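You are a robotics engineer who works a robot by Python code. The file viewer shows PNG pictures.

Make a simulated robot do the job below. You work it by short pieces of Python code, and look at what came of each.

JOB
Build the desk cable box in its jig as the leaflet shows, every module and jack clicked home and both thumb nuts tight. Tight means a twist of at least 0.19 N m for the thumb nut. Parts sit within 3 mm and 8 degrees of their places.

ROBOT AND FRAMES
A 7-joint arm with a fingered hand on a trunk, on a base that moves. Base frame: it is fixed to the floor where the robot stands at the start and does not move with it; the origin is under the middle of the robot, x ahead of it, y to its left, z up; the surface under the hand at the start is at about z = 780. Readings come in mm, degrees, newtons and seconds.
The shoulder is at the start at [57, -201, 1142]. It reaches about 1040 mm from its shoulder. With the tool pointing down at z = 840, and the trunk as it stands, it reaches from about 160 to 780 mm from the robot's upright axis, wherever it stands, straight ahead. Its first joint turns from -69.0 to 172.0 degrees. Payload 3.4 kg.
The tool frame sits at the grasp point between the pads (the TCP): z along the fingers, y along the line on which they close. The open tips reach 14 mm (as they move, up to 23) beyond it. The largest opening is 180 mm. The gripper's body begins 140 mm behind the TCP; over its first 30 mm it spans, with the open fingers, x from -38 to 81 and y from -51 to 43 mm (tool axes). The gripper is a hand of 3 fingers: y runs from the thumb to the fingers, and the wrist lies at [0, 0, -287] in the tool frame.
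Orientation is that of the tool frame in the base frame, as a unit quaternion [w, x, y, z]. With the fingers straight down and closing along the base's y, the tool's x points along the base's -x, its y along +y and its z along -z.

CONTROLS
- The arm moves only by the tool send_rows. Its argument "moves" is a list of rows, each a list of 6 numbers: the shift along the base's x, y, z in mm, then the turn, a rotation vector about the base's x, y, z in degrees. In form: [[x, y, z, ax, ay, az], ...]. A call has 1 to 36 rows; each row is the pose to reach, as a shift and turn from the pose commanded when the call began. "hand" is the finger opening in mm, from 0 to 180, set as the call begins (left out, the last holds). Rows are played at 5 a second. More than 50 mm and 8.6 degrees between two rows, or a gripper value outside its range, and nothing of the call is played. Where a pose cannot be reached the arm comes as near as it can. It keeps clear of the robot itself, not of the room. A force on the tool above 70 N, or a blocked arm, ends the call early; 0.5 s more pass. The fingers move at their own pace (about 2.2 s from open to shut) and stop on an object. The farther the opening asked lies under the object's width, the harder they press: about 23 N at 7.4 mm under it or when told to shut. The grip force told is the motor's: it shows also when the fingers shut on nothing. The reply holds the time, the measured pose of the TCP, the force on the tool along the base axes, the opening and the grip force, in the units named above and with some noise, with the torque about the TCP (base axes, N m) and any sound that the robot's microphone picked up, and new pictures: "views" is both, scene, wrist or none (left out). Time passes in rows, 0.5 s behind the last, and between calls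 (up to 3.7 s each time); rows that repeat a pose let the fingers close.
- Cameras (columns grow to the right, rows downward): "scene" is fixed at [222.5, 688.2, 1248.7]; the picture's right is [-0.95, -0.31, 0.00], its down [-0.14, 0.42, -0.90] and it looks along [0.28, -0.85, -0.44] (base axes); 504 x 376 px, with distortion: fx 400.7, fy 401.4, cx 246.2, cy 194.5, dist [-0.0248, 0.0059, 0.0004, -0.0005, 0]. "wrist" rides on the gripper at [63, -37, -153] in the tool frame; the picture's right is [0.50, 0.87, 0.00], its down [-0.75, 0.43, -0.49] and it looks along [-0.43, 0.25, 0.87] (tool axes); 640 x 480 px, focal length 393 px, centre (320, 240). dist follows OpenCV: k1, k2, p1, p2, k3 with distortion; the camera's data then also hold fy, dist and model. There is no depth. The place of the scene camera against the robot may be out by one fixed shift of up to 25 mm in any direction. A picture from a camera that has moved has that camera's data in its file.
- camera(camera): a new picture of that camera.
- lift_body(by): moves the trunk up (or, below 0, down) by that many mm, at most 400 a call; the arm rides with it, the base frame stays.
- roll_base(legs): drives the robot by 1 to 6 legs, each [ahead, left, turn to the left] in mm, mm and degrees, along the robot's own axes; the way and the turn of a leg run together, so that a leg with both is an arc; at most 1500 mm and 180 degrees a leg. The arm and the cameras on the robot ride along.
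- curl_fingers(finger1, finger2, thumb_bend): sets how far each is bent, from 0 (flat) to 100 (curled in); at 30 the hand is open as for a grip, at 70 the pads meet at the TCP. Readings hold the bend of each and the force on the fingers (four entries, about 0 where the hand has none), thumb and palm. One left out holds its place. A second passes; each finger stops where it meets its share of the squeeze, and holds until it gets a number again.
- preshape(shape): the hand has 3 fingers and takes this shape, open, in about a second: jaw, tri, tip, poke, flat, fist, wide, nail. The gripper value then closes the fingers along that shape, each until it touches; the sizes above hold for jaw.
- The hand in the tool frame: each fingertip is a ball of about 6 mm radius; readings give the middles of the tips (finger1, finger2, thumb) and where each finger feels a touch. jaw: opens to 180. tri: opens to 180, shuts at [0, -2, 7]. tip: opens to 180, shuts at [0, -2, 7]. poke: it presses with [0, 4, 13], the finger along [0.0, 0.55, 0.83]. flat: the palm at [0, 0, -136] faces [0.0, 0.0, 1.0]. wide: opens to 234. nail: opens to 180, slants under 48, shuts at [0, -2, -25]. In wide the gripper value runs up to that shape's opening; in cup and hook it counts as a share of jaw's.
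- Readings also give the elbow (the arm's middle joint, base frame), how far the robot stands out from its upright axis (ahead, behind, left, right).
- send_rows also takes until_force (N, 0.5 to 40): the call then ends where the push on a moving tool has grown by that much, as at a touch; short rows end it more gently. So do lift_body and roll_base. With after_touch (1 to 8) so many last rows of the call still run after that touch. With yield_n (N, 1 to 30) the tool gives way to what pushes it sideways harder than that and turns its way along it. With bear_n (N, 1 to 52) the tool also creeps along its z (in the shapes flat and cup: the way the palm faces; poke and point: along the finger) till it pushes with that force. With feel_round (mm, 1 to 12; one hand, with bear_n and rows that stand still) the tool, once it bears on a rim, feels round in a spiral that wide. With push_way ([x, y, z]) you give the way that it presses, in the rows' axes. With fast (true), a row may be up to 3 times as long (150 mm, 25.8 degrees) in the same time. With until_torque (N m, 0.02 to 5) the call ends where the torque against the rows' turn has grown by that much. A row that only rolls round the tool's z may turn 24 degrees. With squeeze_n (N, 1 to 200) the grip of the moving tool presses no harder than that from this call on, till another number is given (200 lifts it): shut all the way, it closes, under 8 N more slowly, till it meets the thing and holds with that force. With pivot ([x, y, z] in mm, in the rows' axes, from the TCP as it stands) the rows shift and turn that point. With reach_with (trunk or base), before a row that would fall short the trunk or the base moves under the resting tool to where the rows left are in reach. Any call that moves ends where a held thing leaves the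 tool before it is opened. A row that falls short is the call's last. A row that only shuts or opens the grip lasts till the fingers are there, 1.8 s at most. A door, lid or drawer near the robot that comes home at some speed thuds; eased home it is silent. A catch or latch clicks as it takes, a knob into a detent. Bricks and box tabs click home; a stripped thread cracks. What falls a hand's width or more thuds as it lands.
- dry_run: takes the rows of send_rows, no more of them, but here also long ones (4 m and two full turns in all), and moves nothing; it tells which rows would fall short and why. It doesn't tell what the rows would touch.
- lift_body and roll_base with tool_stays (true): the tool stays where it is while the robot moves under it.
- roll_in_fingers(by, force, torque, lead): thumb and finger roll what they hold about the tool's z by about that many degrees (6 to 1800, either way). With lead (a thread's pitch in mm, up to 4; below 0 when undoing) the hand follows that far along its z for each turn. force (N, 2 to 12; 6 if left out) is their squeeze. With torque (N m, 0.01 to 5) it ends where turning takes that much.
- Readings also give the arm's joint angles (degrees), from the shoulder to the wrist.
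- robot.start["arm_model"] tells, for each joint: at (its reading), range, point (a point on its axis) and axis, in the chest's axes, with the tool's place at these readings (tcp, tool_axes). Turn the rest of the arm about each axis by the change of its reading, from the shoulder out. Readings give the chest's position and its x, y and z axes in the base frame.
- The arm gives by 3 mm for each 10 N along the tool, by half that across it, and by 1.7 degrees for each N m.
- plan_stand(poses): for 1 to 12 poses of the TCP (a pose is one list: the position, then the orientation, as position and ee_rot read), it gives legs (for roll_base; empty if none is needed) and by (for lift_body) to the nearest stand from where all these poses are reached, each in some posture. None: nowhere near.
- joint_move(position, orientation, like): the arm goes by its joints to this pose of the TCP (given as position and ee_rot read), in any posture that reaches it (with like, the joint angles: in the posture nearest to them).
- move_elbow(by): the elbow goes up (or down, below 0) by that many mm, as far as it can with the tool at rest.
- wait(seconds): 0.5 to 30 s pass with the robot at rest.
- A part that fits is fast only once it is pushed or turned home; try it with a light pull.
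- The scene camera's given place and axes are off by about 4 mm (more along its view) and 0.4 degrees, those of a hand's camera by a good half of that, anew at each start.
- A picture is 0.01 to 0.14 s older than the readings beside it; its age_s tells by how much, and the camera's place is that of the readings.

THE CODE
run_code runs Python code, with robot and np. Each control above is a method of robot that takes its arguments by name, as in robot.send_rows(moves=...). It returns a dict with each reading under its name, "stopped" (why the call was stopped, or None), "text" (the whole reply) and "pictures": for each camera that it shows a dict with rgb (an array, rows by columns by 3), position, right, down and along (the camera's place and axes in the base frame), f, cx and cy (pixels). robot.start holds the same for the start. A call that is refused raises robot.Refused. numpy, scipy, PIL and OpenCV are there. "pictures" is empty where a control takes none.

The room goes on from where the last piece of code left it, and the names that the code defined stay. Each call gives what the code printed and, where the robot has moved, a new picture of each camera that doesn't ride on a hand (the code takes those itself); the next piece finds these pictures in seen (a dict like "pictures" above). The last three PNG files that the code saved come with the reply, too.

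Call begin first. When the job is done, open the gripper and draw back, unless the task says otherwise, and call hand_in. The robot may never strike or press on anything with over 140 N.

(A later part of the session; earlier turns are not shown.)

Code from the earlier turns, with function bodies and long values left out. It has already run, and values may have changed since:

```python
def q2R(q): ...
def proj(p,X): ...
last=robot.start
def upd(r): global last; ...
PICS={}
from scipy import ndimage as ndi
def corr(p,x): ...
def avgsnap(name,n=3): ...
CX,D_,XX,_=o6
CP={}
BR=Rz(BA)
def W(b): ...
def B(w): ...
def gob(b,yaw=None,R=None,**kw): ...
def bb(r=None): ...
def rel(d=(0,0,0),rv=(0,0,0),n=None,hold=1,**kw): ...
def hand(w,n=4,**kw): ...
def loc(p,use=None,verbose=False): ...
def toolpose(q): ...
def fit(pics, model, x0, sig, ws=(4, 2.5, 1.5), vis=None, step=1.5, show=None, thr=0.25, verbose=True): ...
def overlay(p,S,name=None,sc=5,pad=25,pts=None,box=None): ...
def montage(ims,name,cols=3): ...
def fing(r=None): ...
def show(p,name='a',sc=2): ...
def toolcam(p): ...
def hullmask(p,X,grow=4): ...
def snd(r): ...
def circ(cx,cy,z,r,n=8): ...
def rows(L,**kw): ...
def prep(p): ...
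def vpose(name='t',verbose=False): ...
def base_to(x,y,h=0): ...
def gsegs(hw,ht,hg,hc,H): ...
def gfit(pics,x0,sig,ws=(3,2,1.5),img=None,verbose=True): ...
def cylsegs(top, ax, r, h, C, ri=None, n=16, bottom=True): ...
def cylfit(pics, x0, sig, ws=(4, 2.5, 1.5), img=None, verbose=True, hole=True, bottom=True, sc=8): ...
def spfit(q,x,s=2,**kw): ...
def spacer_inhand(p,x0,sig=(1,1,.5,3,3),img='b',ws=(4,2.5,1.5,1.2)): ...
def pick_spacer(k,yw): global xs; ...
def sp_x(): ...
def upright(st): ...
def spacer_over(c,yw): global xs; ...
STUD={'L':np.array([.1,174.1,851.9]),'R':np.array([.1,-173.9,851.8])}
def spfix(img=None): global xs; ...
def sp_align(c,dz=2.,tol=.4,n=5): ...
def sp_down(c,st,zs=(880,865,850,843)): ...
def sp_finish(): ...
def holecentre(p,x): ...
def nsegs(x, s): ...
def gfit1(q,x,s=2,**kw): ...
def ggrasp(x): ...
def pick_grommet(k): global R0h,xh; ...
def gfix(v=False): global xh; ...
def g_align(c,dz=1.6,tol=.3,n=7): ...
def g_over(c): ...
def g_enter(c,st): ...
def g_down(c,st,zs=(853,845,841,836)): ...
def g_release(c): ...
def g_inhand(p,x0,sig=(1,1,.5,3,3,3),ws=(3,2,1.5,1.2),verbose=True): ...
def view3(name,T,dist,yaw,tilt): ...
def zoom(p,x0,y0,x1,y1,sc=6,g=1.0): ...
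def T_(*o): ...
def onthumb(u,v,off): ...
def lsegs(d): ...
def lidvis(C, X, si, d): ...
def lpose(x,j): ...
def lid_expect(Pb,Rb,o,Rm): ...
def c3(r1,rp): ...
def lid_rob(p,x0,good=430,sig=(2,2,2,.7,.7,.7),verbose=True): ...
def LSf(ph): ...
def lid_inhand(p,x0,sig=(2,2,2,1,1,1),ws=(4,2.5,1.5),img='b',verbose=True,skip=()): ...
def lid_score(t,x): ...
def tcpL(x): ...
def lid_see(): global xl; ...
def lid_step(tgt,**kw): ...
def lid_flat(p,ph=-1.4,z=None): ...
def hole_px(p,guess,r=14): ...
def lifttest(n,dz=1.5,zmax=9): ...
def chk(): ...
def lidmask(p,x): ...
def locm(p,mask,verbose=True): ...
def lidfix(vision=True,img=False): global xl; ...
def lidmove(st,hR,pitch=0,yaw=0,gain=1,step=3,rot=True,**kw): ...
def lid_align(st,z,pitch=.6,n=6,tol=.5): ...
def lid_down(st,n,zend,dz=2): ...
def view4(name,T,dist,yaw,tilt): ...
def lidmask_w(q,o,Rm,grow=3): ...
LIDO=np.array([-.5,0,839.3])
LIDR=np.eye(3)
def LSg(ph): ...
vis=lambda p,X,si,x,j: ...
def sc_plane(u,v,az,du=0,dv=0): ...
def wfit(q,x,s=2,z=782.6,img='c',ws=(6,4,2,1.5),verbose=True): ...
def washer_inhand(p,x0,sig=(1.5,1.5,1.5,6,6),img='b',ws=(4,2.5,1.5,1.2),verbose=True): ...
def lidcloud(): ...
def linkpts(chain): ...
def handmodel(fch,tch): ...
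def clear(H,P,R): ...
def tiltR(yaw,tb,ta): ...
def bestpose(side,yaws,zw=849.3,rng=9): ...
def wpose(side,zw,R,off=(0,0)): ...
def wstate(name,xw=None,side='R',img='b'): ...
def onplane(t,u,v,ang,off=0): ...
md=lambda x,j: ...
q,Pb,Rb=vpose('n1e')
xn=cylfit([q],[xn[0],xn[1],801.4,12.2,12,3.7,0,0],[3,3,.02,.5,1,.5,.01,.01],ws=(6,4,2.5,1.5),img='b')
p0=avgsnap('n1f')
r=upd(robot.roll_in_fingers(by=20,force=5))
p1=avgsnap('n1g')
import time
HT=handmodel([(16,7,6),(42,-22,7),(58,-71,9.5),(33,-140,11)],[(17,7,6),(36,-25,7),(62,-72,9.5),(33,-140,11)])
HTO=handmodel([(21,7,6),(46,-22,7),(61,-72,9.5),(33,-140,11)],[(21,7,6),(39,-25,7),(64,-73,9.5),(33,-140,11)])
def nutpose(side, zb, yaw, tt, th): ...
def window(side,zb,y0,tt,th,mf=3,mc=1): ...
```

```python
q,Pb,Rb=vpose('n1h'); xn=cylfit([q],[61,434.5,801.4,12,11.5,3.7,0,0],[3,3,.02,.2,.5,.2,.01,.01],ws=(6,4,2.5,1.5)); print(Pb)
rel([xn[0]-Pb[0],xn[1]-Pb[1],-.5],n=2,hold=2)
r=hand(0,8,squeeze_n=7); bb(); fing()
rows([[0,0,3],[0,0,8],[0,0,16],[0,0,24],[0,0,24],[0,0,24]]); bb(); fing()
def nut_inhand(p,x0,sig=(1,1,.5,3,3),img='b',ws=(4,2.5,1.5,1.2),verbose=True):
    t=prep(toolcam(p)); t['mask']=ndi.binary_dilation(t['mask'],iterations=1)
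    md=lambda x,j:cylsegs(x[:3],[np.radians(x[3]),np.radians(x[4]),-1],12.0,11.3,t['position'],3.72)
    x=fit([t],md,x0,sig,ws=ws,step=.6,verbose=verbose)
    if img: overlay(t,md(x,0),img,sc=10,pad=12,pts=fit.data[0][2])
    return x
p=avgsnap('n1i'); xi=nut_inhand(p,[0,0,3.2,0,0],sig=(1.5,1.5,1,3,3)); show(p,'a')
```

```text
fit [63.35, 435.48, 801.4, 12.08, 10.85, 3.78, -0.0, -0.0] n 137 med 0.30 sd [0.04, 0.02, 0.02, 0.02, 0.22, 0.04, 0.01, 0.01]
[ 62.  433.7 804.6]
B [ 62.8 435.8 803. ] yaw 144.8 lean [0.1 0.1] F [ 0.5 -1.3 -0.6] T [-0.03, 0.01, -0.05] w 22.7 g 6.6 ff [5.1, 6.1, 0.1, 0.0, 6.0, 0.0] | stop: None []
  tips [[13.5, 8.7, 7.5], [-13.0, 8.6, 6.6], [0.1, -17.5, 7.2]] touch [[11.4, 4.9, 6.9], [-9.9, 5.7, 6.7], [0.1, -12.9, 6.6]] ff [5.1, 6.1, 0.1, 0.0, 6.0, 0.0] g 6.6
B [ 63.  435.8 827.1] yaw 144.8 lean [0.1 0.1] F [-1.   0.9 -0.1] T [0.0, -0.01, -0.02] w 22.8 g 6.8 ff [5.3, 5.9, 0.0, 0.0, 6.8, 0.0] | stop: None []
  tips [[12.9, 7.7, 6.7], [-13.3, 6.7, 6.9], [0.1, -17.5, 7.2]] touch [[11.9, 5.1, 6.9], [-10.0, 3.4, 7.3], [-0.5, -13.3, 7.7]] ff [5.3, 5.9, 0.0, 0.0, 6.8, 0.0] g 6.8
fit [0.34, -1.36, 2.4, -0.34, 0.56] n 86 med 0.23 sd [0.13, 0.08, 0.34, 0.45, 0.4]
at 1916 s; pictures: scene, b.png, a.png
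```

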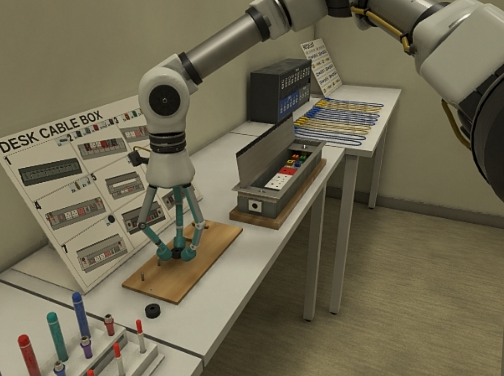

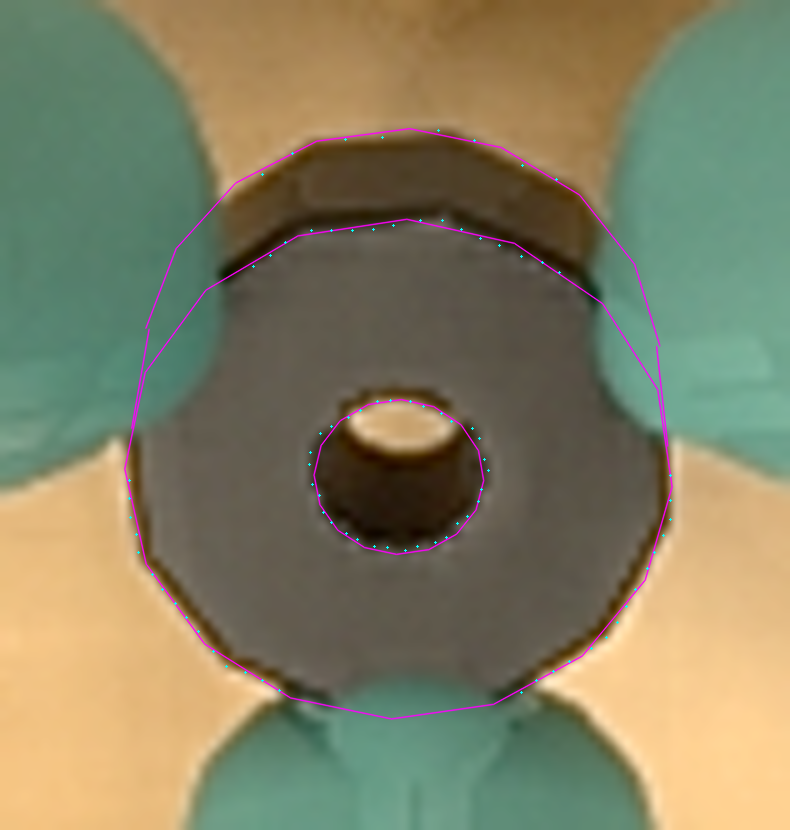

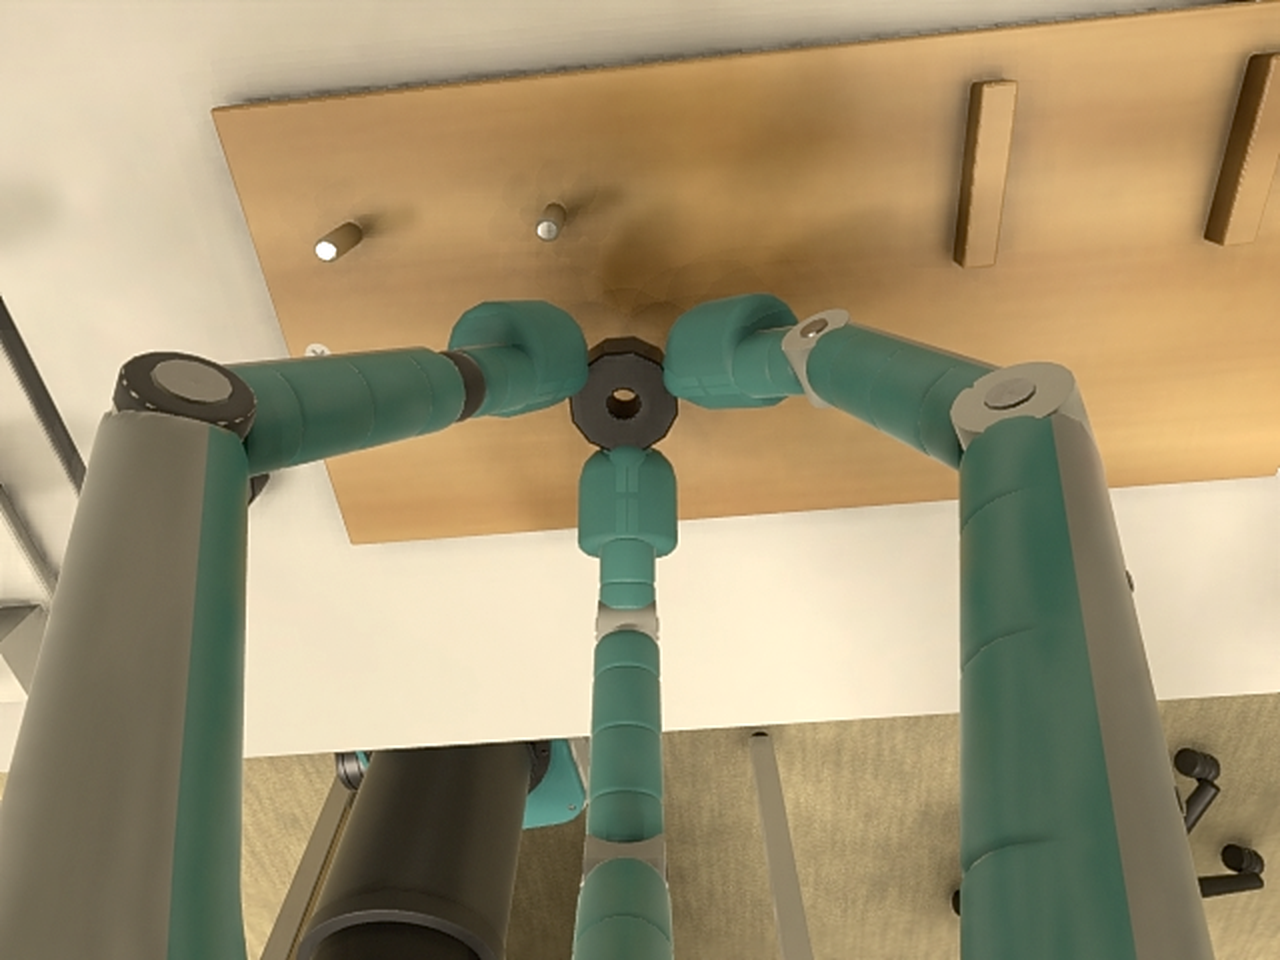

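```python
gob([50,435,900],145,step=20); gob([-40,430,1000],90,step=25); gob([-45,430,1000],42); fing()
base_to(15,50,0); bb(); fing()
gob([-15,-174,1000],42,step=25); gob([-8,-174,905],42,step=15,until_force=3); bb(); print(last['joint angles'])
def nstate(name,xi,side='R',img='b',inhand=True,imgh=None):
    p=avgsnap(name); pc=corr(p,CX)
    if inhand: xi=nut_inhand(p,xi,sig=(1,1,.15,3,3),img=imgh)
    held=hullmask(toolcam(p),np.array([[13.5*np.cos(a)+xi[0],13.5*np.sin(a)+xi[1],xi[2]+z] for a in np.arange(0,6.3,.4) for z in (0,12)]),3)
    q=locm(p,lidmask_w(pc,LIDO,LIDR)|held); q['state']=p['state']; CP[name]=q
    P,R=toolpose(q); Pb=B(P); Rb=BR.T@R
    q2=loc(p,verbose=True); P2,R2=toolpose(q2)
    ax=np.array([np.radians(xi[3]),np.radians(xi[4]),-1]); c=np.array(xi[:3])-ax*12
    print('tool',Pb,'nut bottom(mod)',Pb+Rb@c,' (screws)',B(P2)+BR.T@R2@c,' (kin)',B(p['state']['position'])+BR.T@q2R(p['state']['ee_rot'])@c,'axis',np.degrees(Rb@ax)[:2])
    S=W(cylsegs(np.array(STUD[side])-[0,0,1],[0,0,1],3,7.3,B(q['position']),None)); S=np.concatenate([S,W(circ(*STUD[side],2.05,12)),W(circ(*STUD[side][:2],843.6,10.9,24))])
    u=proj(q,W(STUD[side])).astype(int)
    if img: overlay(q,S,img,sc=9,box=(u[0]-45,u[1]-45,u[0]+45,u[1]+45))
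    return dict(q=q,Pb=Pb,Rb=Rb,bot=Pb+Rb@c,ax=Rb@ax,xi=xi)
st=nstate('n1j',xi,'R',imgh='c'); show(st['q'],'a')
```

```text
tips [[13.5, 6.5, 7.1], [-13.3, 6.7, 6.9], [0.2, -17.5, 6.2]] touch [[10.8, 3.8, 7.0], [-10.5, 3.9, 6.7], [0.4, -12.5, 6.2]] ff [5.0, 5.6, 0.0, 0.1, 7.1, 0.0] g 7.3
base [16.4, 45.6, 0.2] None [   5.4   32.9 1001.6] 2
B [   5.4   32.9 1001.6] yaw 42.0 lean [-0.   0.1] F [ 0.4 -0.3 -0.2] T [-0.01, -0.0, -0.02] w 21.5 g 7.0 ff [5.1, 5.5, 0.0, 0.1, 7.3, 0.0] | stop: None []
  tips [[13.5, 6.5, 7.1], [-14.2, 5.4, 6.5], [-0.1, -18.3, 7.5]] touch [[10.3, 3.8, 7.6], [-10.0, 3.8, 6.6], [0.6, -13.9, 6.4]] ff [5.1, 5.5, 0.0, 0.1, 7.3, 0.0] g 7.0
B [  -8.1 -172.6  904.9] yaw 42.0 lean [-0.   0.1] F [ 0.4 -0.3  0.1] T [0.04, -0.03, 0.04] w 22.6 g 6.9 ff [5.4, 5.4, 0.0, 0.0, 7.5, 0.1] | stop: None []
[31.5, 108.3, -33.0, 107.2, -76.2, 78.8, 61.7]
fit [0.78, -2.7, 2.32, 3.19, -2.16] n 78 med 0.29 sd [0.06, 0.05, 0.14, 0.46, 0.44]
loc inliers 613 626 shift [ 0.7  0.3 -1.4]
tool [  -7.8 -171.7  905.4] nut bottom(mod) [  -6.3 -173.4  891.1]  (screws) [  -7.1 -173.9  892.4]  (kin) [  -6.6 -174.3  890.6] axis [-1.  -3.9]
at 1938 s; pictures: scene, c.png, b.png, a.png
```

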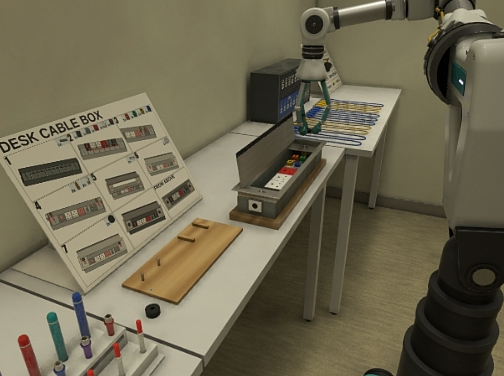

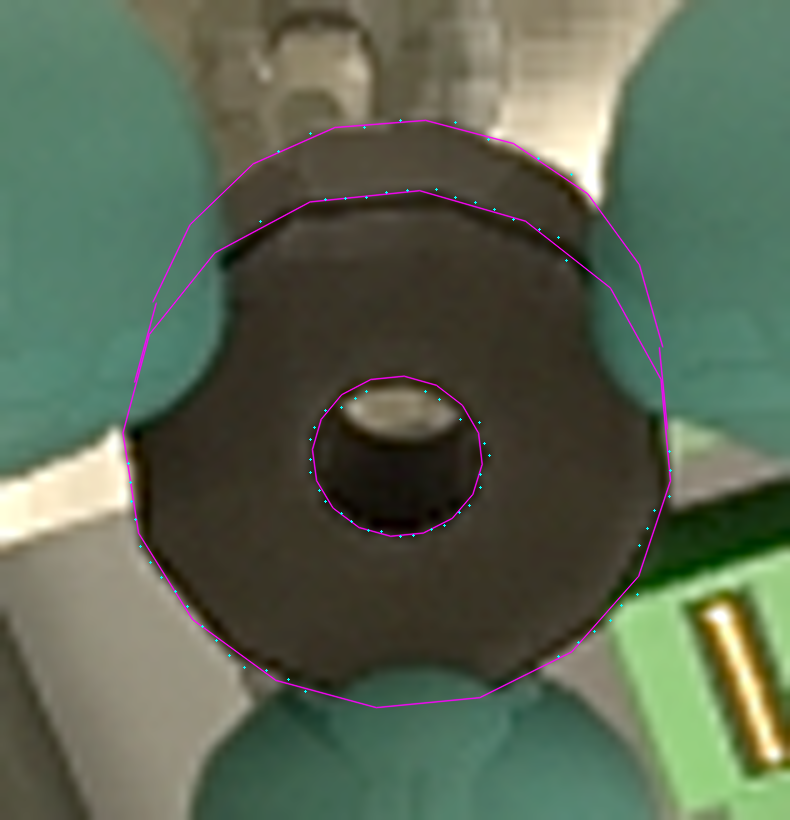

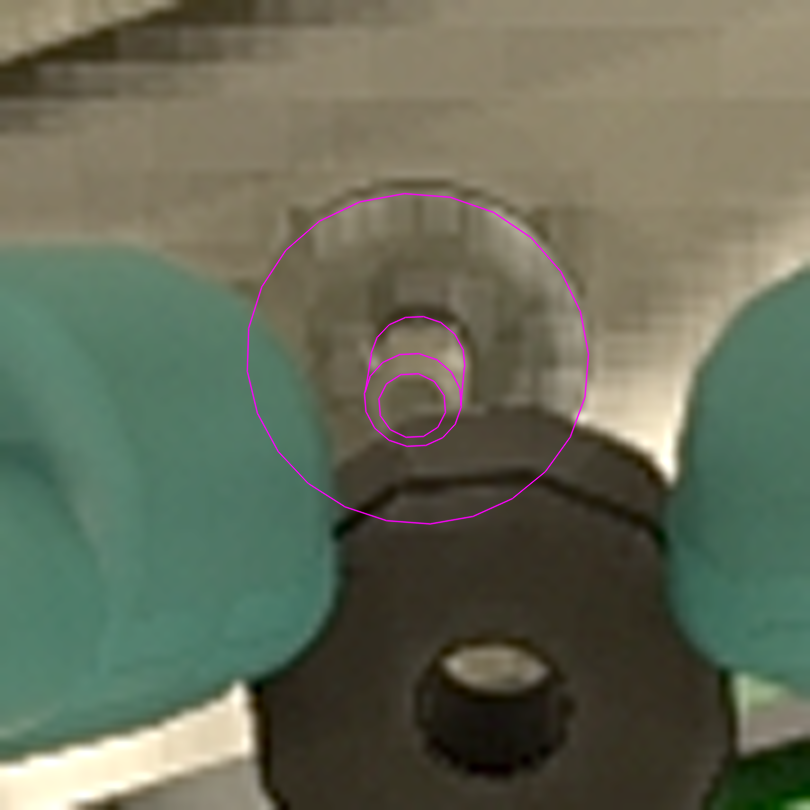

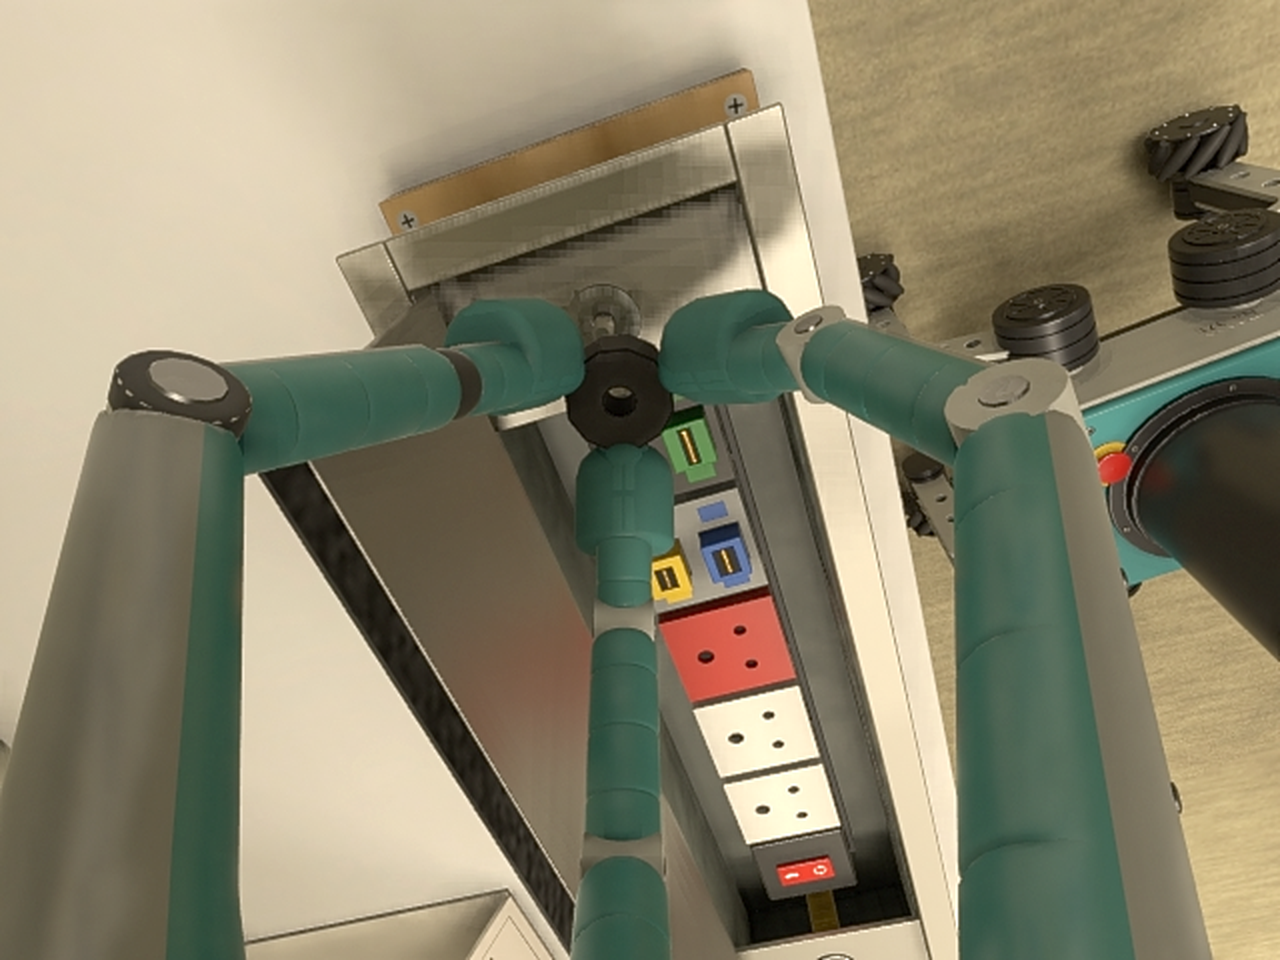

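```python
def nutsegs(x,C,dims,near_top=False):
    # x: top centre(3), tilt(2, deg), phase; frame: z sign given by dims['s'] (tool frame: -1)
    R_,h,ri,s=dims; ax=np.array([np.radians(x[3]),np.radians(x[4]),s]); ax/=np.linalg.norm(ax)
    e1=np.array([1.,0,0]); e1-=ax*(e1@ax); e1/=np.linalg.norm(e1); e2=np.cross(ax,e1)*s
    top=np.array(x[:3]); ring=lambda r,z,a: top+ax*z+r*(np.cos(a)[:,None]*e1+np.sin(a)[:,None]*e2)
    sg=lambda P:np.stack([P[:-1],P[1:]],1)
    a=np.radians(x[5]+np.arange(13)*30.); a2=np.radians(np.arange(25)*15.)
    return np.concatenate([sg(ring(R_,0,a)),sg(ring(R_,-h,a)),sg(ring(ri,0,a2)),sg(ring(ri,-h,a2))])
def nutvis(x,C,dims,X,si):
    R_,h,ri,s=dims; ax=np.array([np.radians(x[3]),np.radians(x[4]),s]); ax/=np.linalg.norm(ax); top=np.array(x[:3])
    d=C-top; d-=ax*(d@ax); d/=np.linalg.norm(d); rad=X-top; rad-=np.outer(rad@ax,ax); c=(rad@d)/np.linalg.norm(rad,axis=1)
    D=C-X; Y=X+D*(((top-X)@ax)/(D@ax))[:,None]; rr=np.linalg.norm(Y-top,axis=1)
    return np.where(si<12,c<0.05,np.where(si<24,c>.35,np.where(si<48,True,rr<ri-.35)))
ND=[12.25,12,3.7,-1]
def nut_inhand(p,x0,sig=(1,1,.5,3,3),img='b',ws=(3,2,1.5,1.2),verbose=True,free=False):
    t=prep(toolcam(p)); t['mask']=ndi.binary_dilation(t['mask'],iterations=1); C=t['position']
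    best=None
    for ph in ([x0[5]] if len(x0)>5 else [])+[0,10,20]:
        dm=lambda x: [x[6],x[7],x[8],-1]
        md=lambda x,j:nutsegs(x,C,dm(x))
        x=fit([t],md,list(x0[:5])+[ph]+ND[:3],list(sig)+[8]+([.3,1,.3] if free else [.01]*3),ws=ws,step=.6,verbose=False,vis=lambda p_,X,si,x,j:nutvis(x,C,dm(x),X,si))
        si,tt,m,nrm,w=fit.data[0]; S=md(x,0); X=S[si,0]+(S[si,1]-S[si,0])*tt[:,None]; res=abs(((proj(t,X)-m)*nrm).sum(1))
        sc=np.exp(-(res/.3)**2).sum()
        if best is None or sc>best[0]: best=(sc,x,m,np.median(res))
    sc,x,m,me=best
    if verbose: print('nut',np.round(x,2).tolist(),'n',len(m),'med %.2f'%me)
    if img: overlay(t,nutsegs(x,C,dm(x)),img,sc=10,pad=12,pts=m)
    return x[:6]
for nm,z in (('n1e',3.1),('n1h',3.2),('n1f',3.3),('n1i',2)):
    nut_inhand(PICS[nm],[0,-.5,z,0,0],sig=(2,2,.2,.1,.1),free=True,img='c' if nm=='n1i' else None)
for nm in ('n1i','n1j'): xi=nut_inhand(PICS[nm],[0.3,-2,2.2,0,0],sig=(1.5,1.5,.3,4,4))
```

```text
nut [1.17, -0.78, 3.1, 0.01, 0.01, -4.21, 12.36, 10.64, 3.8] n 144 med 0.10
nut [0.13, -2.24, 3.2, 0.02, -0.01, 9.98, 12.38, 10.6, 3.82] n 141 med 0.13
nut [0.15, -1.56, 3.3, -0.0, -0.0, 9.91, 12.47, 10.57, 3.85] n 112 med 0.15
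nut [0.55, -1.48, 2.01, -0.02, -0.02, 10.43, 12.31, 11.05, 3.65] n 118 med 0.11
nut [0.38, -1.46, 2.3, 0.88, -1.19, 10.32, 12.25, 12.0, 3.7] n 118 med 0.14
nut [0.3, -2.55, 2.54, 0.46, -1.33, 8.77, 12.25, 12.0, 3.7] n 112 med 0.17
at 1938 s; pictures: c.png, b.png
```

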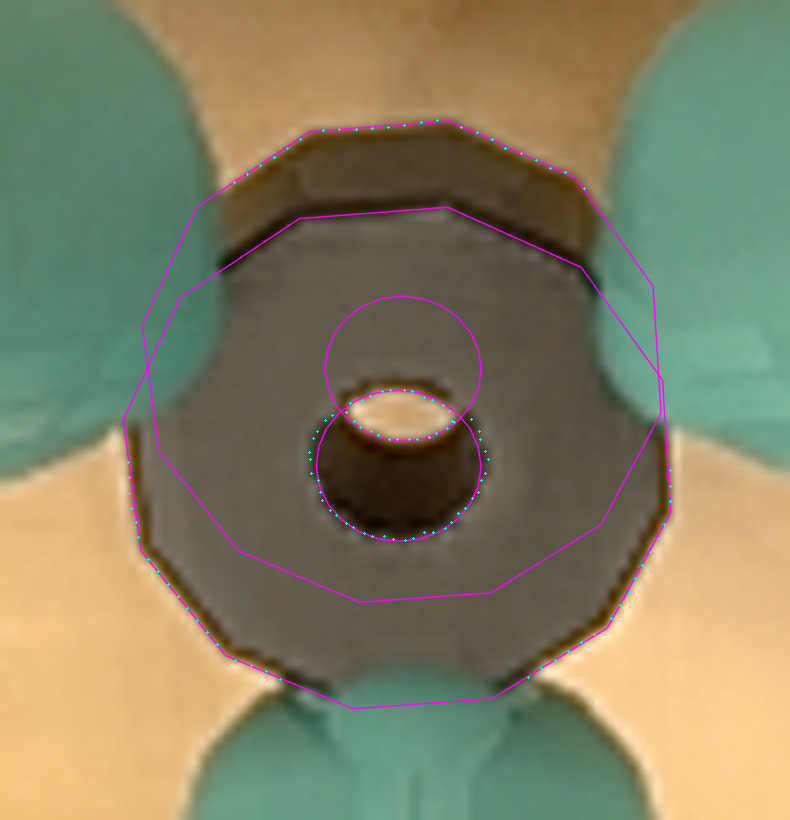

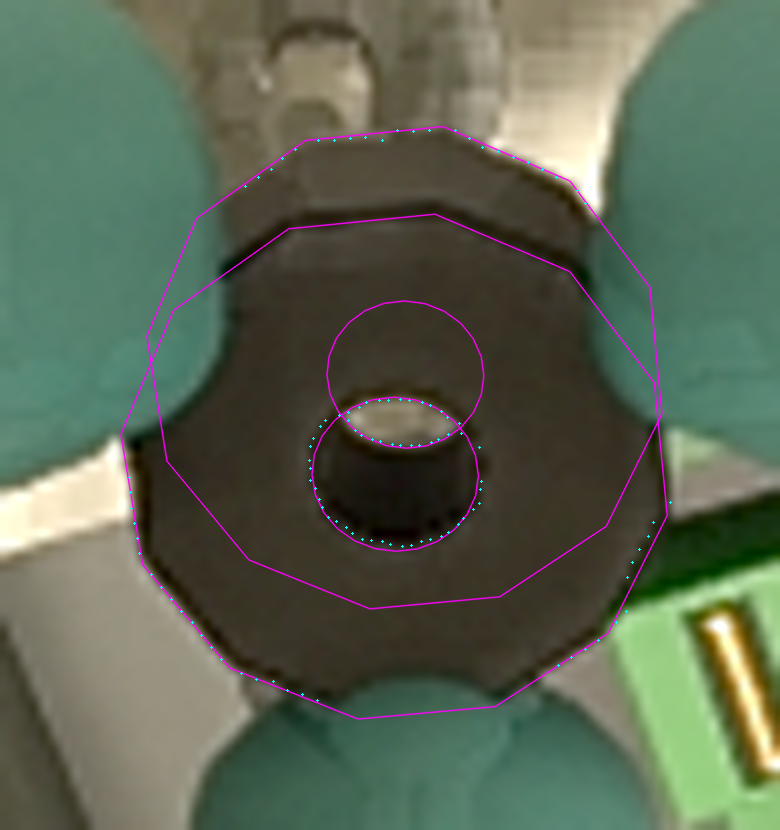

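```python
ND=[12.35,10.9,3.7,-1]
def nstate(name,xi,side='R',img='b',inhand=True,imgh=None,screws=True):
    p=avgsnap(name); pc=corr(p,CX)
    if inhand: xi=nut_inhand(p,xi,sig=(1,1,.15,3,3),img=imgh)
    held=hullmask(toolcam(p),np.array([[13.5*np.cos(a)+xi[0],13.5*np.sin(a)+xi[1],xi[2]+z] for a in np.arange(0,6.3,.4) for z in (0,12)]),3)
    q=locm(p,lidmask_w(pc,LIDO,LIDR)|held); q['state']=p['state']; CP[name]=q
    P,R=toolpose(q); Pb=B(P); Rb=BR.T@R
    q2=loc(p,verbose=True); P2,R2=toolpose(q2)
    ax=np.array([np.radians(xi[3]),np.radians(xi[4]),-1]); c=np.array(xi[:3])-ax*ND[1]
    print('tool',Pb,'nut bottom(mod)',Pb+Rb@c,' (screws)',B(P2)+BR.T@R2@c,' (kin)',B(p['state']['position'])+BR.T@q2R(p['state']['ee_rot'])@c,'axis',np.degrees(Rb@ax)[:2])
    S=W(cylsegs(np.array(STUD[side])-[0,0,1],[0,0,1],3,7.3,B(q['position']),None)); S=np.concatenate([S,W(circ(*STUD[side],2.05,12)),W(circ(*STUD[side][:2],843.6,10.9,24))])
    u=proj(q,W(STUD[side])).astype(int)
    if img: overlay(q,S,img,sc=9,box=(u[0]-45,u[1]-45,u[0]+45,u[1]+45))
    return dict(q=q,Pb=Pb,Rb=Rb,bot=Pb+Rb@c,ax=Rb@ax,xi=xi)
xi=np.array([.2,-2.5,2.6,0,0,9])
st=nstate('n1k',xi,'R',img=None)
rel(np.array([-1.5,-174.2,868])-st['bot'],n=6,hold=3,until_force=2.5); bb()
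st=nstate('n1l',st['xi'],'R',img='a')
rel(np.array([0.0,-174.1,856])-st['bot'],n=5,hold=3,until_force=2.5); bb()
st=nstate('n1m',st['xi'],'R',imgh='c')
```

```text
nut [0.3, -2.48, 2.64, -1.06, -0.15, 8.87, 12.35, 10.9, 3.7] n 112 med 0.17
loc inliers 610 625 shift [ 0.6  0.3 -1.5]
tool [  -7.8 -171.8  905.4] nut bottom(mod) [  -6.5 -173.9  891.9]  (screws) [  -7.2 -174.4  893.3]  (kin) [  -6.7 -174.7  891.5] axis [0.8 0.4]
B [  -3.9 -173.6  881.7] yaw 42.0 lean [-0.   0.1] F [-0.3  0.6 -0.7] T [-0.01, -0.01, -0.01] w 21.8 g 7.0 ff [5.6, 4.8, 0.0, 0.0, 7.3, 0.0] | stop: None []
nut [0.27, -2.43, 2.56, -2.85, 1.64, 9.9, 12.35, 10.9, 3.7] n 110 med 0.17
loc inliers 653 684 shift [ 0.5 -0.8 -0.8]
tool [  -3.  -172.2  881.7] nut bottom(mod) [  -1.7 -174.8  868.2]  (screws) [  -2.4 -174.2  868.9]  (kin) [  -2.7 -176.1  868.3] axis [1. 3.]
B [  -3.7 -171.9  870.8] yaw 42.0 lean [-0.   0.1] F [-0.2  0.2  0. ] T [-0.01, -0.0, -0.01] w 22.2 g 7.0 ff [5.5, 5.6, 0.0, 0.0, 7.5, 0.0] | stop: None []
nut [0.53, -2.63, 2.44, -1.72, 0.06, 9.21, 12.36, 10.9, 3.7] n 108 med 0.19
loc inliers 657 688 shift [ 1.1 -0.9 -0.3]
tool [  -0.4 -171.2  870.3] nut bottom(mod) [   0.7 -173.7  857. ]  (screws) [  -0.5 -173.3  857.2]  (kin) [  -2.2 -174.6  857. ] axis [1.2 1.1]
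at 1944 s; pictures: scene, a.png, c.png, b.png
```

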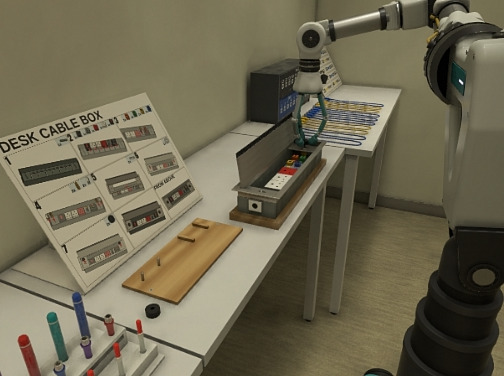

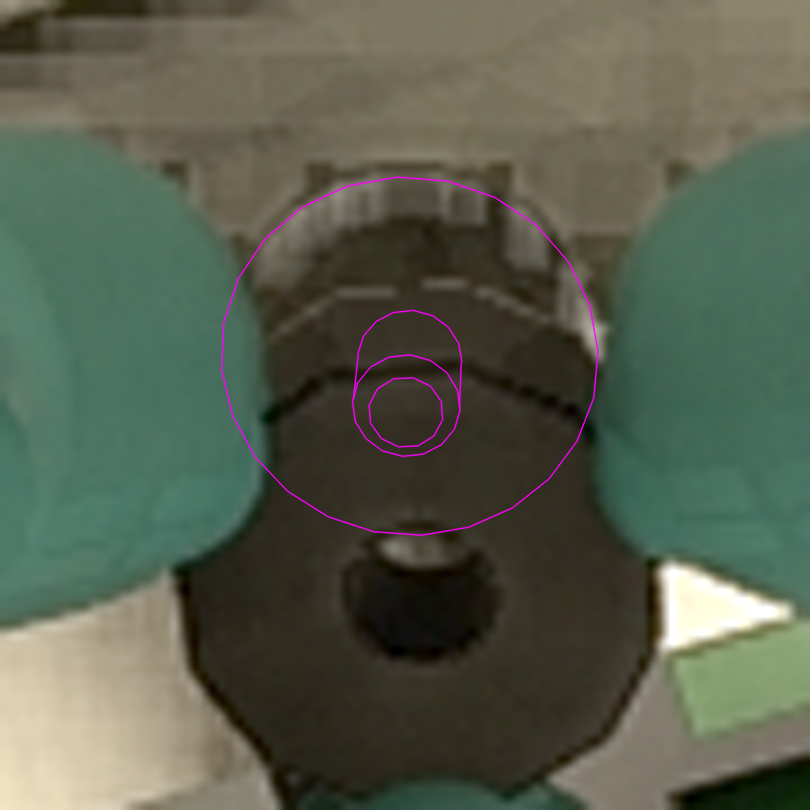

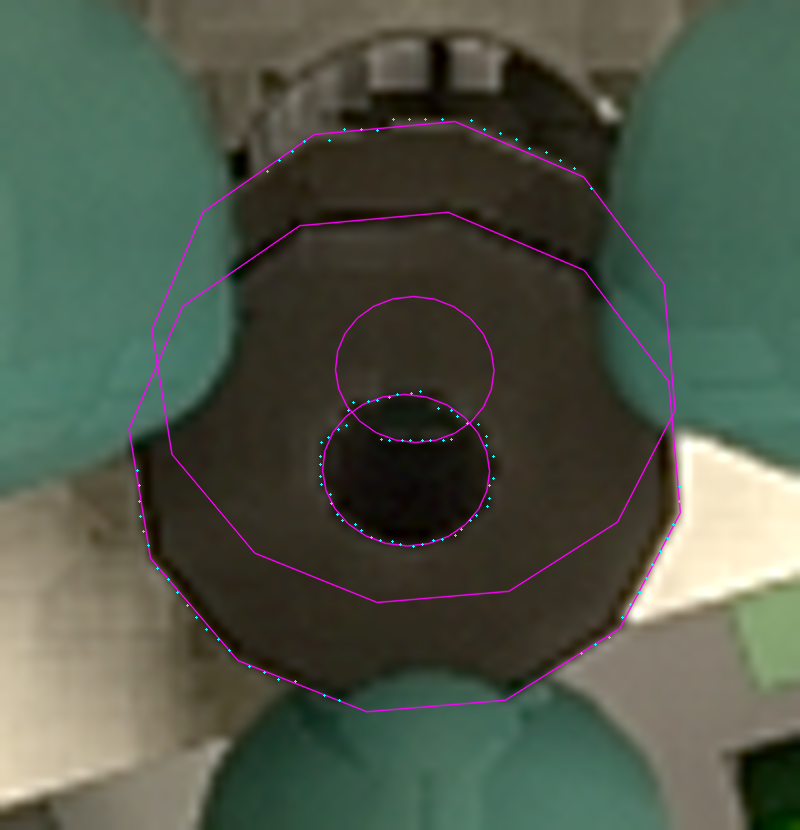

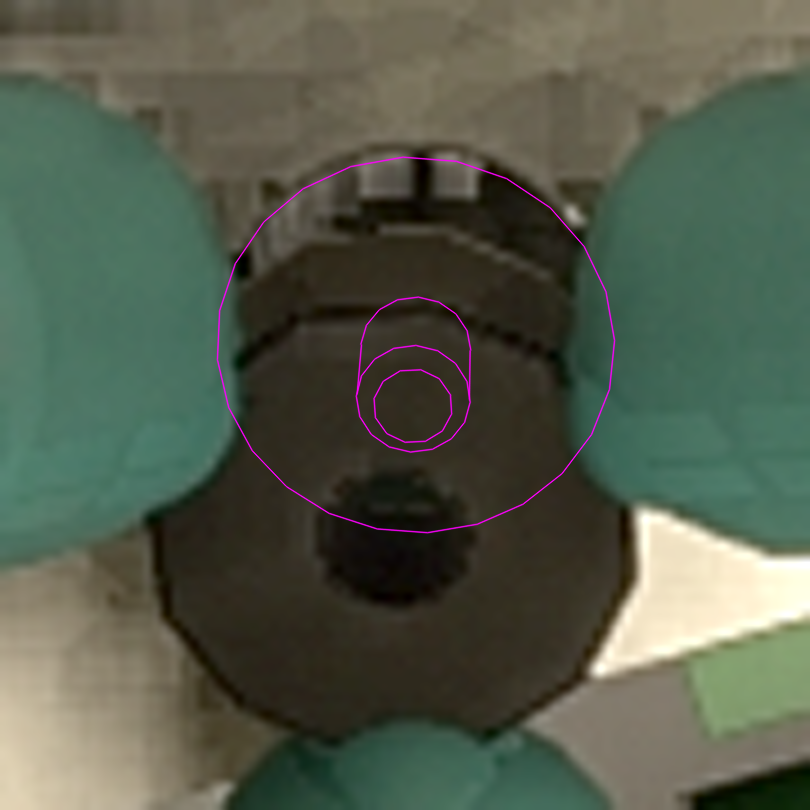

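```python
r=rel([-.3,-.3,-11],n=11,hold=2,until_force=2.5); bb(); fing(); print(snd(r))
st=nstate('n1n',st['xi'],'R',imgh='c'); print(last['text'])
```

```text
B [  -3.3 -172.2  863.5] yaw 42.0 lean [-0.1  0.2] F [ 0.4  1.8 -0.7] T [0.06, 0.01, 0.0] w 22.2 g 6.7 ff [4.7, 5.7, 0.0, 0.1, 7.1, 0.0] | stop: stopped in row 10: the force on the tool changed by as much as was asked; the commanded pose now lies on the row's line, as far along as the tool got []
  tips [[13.9, 6.2, 7.6], [-13.2, 6.0, 7.2], [-0.1, -18.3, 7.5]] touch [[10.9, 2.5, 7.2], [-9.5, 4.3, 7.4], [-1.0, -13.5, 7.1]] ff [4.7, 5.7, 0.0, 0.1, 7.1, 0.0] g 6.7
["stopped in row 10: the force on the tool changed by as much as was asked; the commanded pose now lies on the row's line, as far along as the tool got"]
nut [0.57, -2.48, 2.39, 1.62, 0.05, 9.81, 12.35, 10.9, 3.7] n 117 med 0.19
loc inliers 668 701 shift [ 1.8  0.1 -0.8]
loc ['s1', 's2'] [ 1.2  0.2 -0.7] res 0.03
tool [  -1.5 -172.   861.6] nut bottom(mod) [   0.  -174.   848.3]  (screws) [  -0.6 -174.3  848.2]  (kin) [  -1.8 -174.3  850.2] axis [-1.4 -1.3]
time_s: 1946.5
position: [400.7, -460.5, 863.5]
ee_rot: [0.0, -0.302, 0.953, 0.002]
force: [0.0, 1.1, -1.7]
mean force: [1.14, 1.31, -0.32]
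torque: [0.03, -0.03, 0.01]
gripper_width: 21.9
grasp_force: 6.9
shape: tip
bend: [66.0, 66.0, 64.0]
finger forces: [4.8, 5.7, 0.1, 0.1, 7.0, 0.0]
fingertips: [[13.9, 6.2, 7.6], [-13.2, 6.0, 7.2], [-0.1, -18.3, 7.5]]
touch: [[11.0, 3.2, 7.0], [-10.4, 3.9, 7.2], [-0.1, -13.9, 7.2]]
joint angles: [29.2, 105.2, -35.1, 106.4, -79.7, 75.0, 62.4]
elbow: [61.8, -533.7, 1240.3]
trunk travel left (down, up): [-260.0, 282.0]
robot x, y, heading: [16.4, 45.6, 0.2]
stands out: [436.0, 287.0, 266.0, 657.0]
chest position: [52.0, 35.0, 1153.9]
chest axes: [[0.9935, 0.0002, -0.1139], [0.0005, 1.0, 0.0061], [0.1139, -0.0061, 0.9935]]
at 1947 s; pictures: scene, c.png, b.png
```

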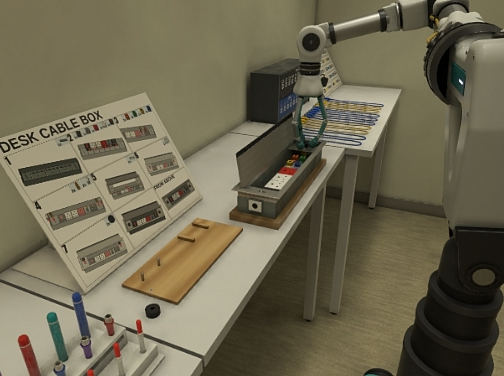

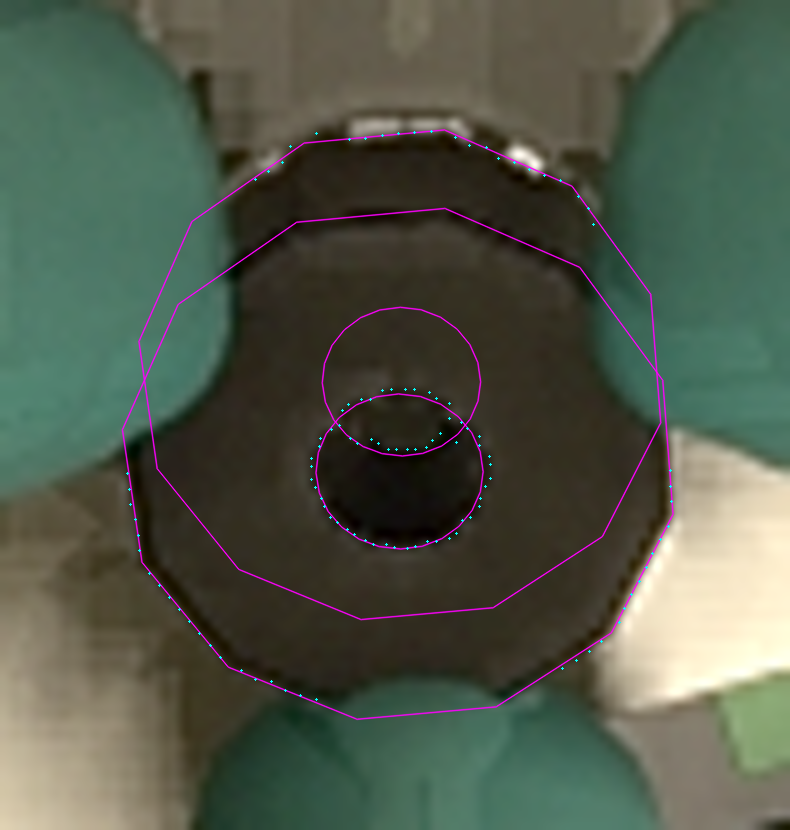

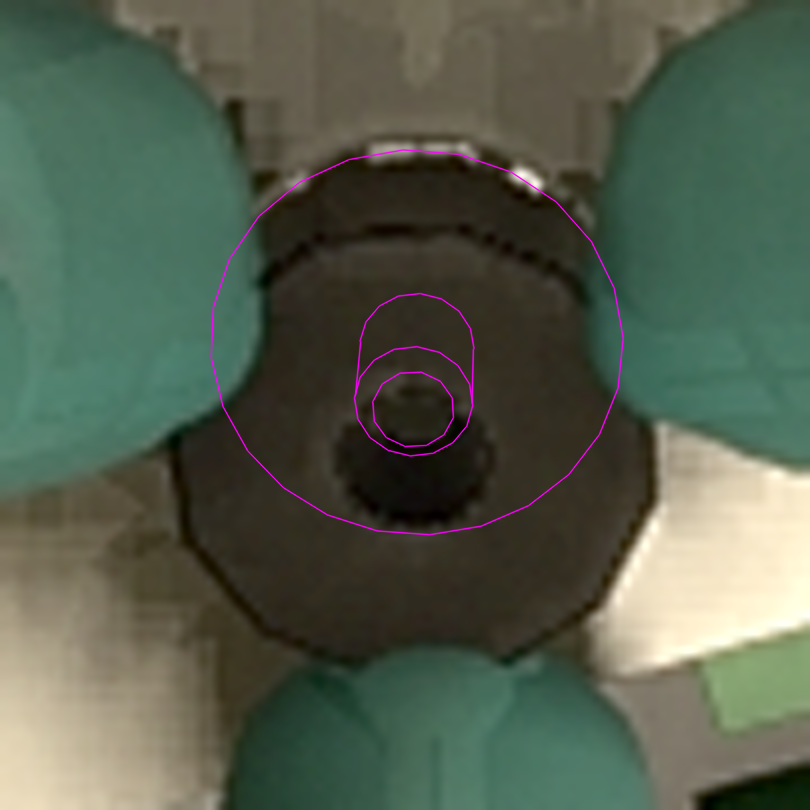

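```python
def mf(r=None):
    r=r or last; return (np.array(r.get('mean force',r['force']))@BR).round(2)
print([k for k in last if k not in('text','pictures')])
r=rows([[0,0,0]]*10,bear_n=3); bb(); fing(); print(snd(r),mf())
st=nstate('n1o',st['xi'],'R',img=None,imgh='c'); bb(); print(mf())
```

```text
['stopped', 'time_s', 'position', 'ee_rot', 'force', 'mean force', 'torque', 'gripper_width', 'grasp_force', 'shape', 'bend', 'finger forces', 'fingertips', 'touch', 'joint angles', 'elbow', 'trunk travel left (down, up)', 'robot x, y, heading', 'stands out', 'chest position', 'chest axes']
B [  -3.4 -173.1  861.4] yaw 42.0 lean [0.1 0.2] F [0.5 1.6 3.3] T [0.03, -0.01, 0.0] w 22.1 g 7.1 ff [5.0, 6.5, 0.0, 0.0, 7.5, 0.1] | stop: None []
  tips [[13.9, 6.2, 7.6], [-13.2, 6.0, 7.2], [-0.1, -18.3, 7.5]] touch [[11.1, 2.4, 6.9], [-10.1, 4.3, 7.6], [-0.2, -13.5, 6.5]] ff [5.0, 6.5, 0.0, 0.0, 7.5, 0.1] g 7.1
[] [1.3 1.8 2.7]
nut [0.28, -2.31, 2.2, 1.17, 1.44, 10.57, 12.36, 10.9, 3.71] n 113 med 0.23
loc inliers 666 705 shift [-0.1 -0.8 -2.3]
loc ['s1', 's2'] [-0.7 -1.  -1.9] res 0.02
tool [  -1.5 -172.   860.6] nut bottom(mod) [   0.3 -173.9  847.5]  (screws) [  -0.3 -174.4  847.9]  (kin) [  -1.7 -175.   848.3] axis [-2.   0.1]
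B [  -3.4 -173.1  861.4] yaw 42.0 lean [0.1 0.2] F [1.4 1.8 3.5] T [0.01, -0.03, 0.04] w 22.1 g 6.7 ff [5.0, 6.5, 0.0, 0.0, 7.5, 0.0] | stop: None []
[1.2 2.4 3.2]
at 1949 s; pictures: scene, c.png
```

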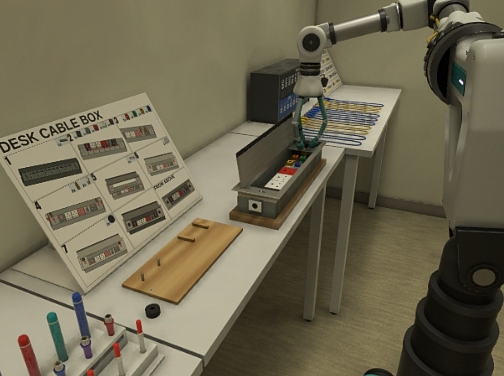

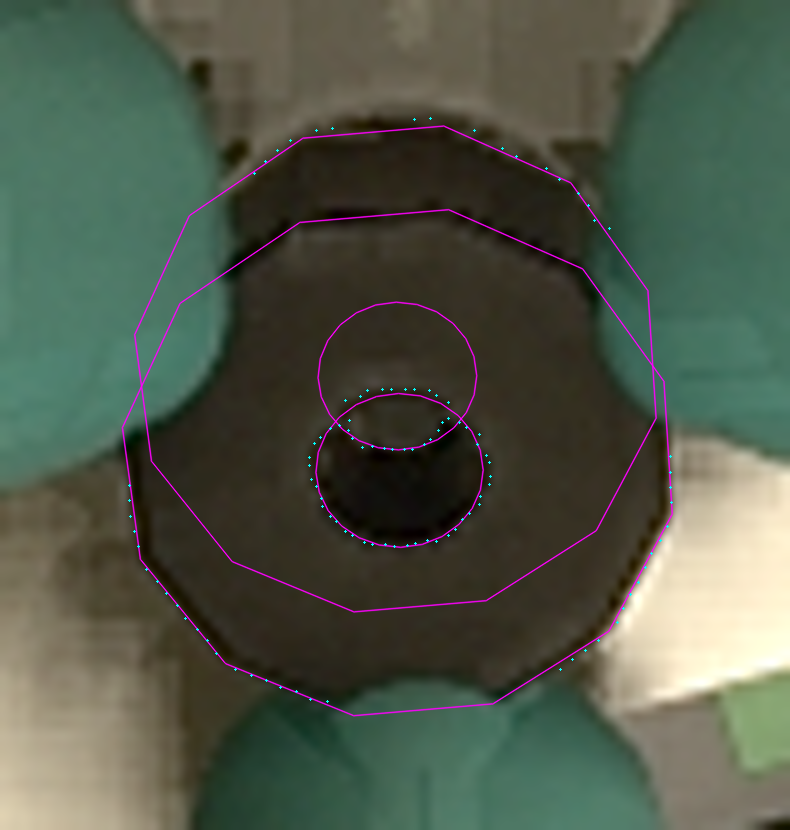

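```python
piv=np.array([STUD['R'][0],STUD['R'][1],853])-st['Pb']; print(piv)
t0=time.time()
r=rows([[.15,.3,0,0,0,-3*i] for i in (0,1,2,3,4,5,5,5)],bear_n=3,pivot=list(BR@piv)); bb(); fing(); print(snd(r),mf(),time.time()-t0)
st=nstate('n1p',st['xi'],'R',img=None,imgh='c'); show(st['q'],'a')
```

```text
[ 1.6 -1.9 -7.6]
B [  -1.7 -172.2  861.5] yaw 26.9 lean [ 0.1 -0.1] F [2.  1.5 2.9] T [-0.03, 0.01, 0.07] w 23.3 g 6.8 ff [5.2, 6.6, 0.0, 0.1, 7.1, 0.1] | stop: None []
  tips [[13.7, 7.0, 7.4], [-13.5, 7.1, 6.8], [0.9, -17.0, 6.4]] touch [[11.1, 4.3, 7.6], [-10.0, 3.9, 6.9], [0.3, -14.4, 6.0]] ff [5.2, 6.6, 0.0, 0.1, 7.1, 0.1] g 6.8
[] [2.1 1.9 2.4] 8.378212690353394
nut [0.23, -1.92, 2.03, 1.85, 0.95, 7.6, 12.36, 10.9, 3.7] n 114 med 0.20
loc inliers 617 632 shift [ 0.3 -0.7  0. ]
tool [  -0.9 -172.4  861.2] nut bottom(mod) [   0.2 -174.2  848.3]  (screws) [  -0.1 -174.   848.2]  (kin) [  -0.6 -174.   848.6] axis [-2.2  0.1]
at 1952 s; pictures: scene, c.png, a.png
```

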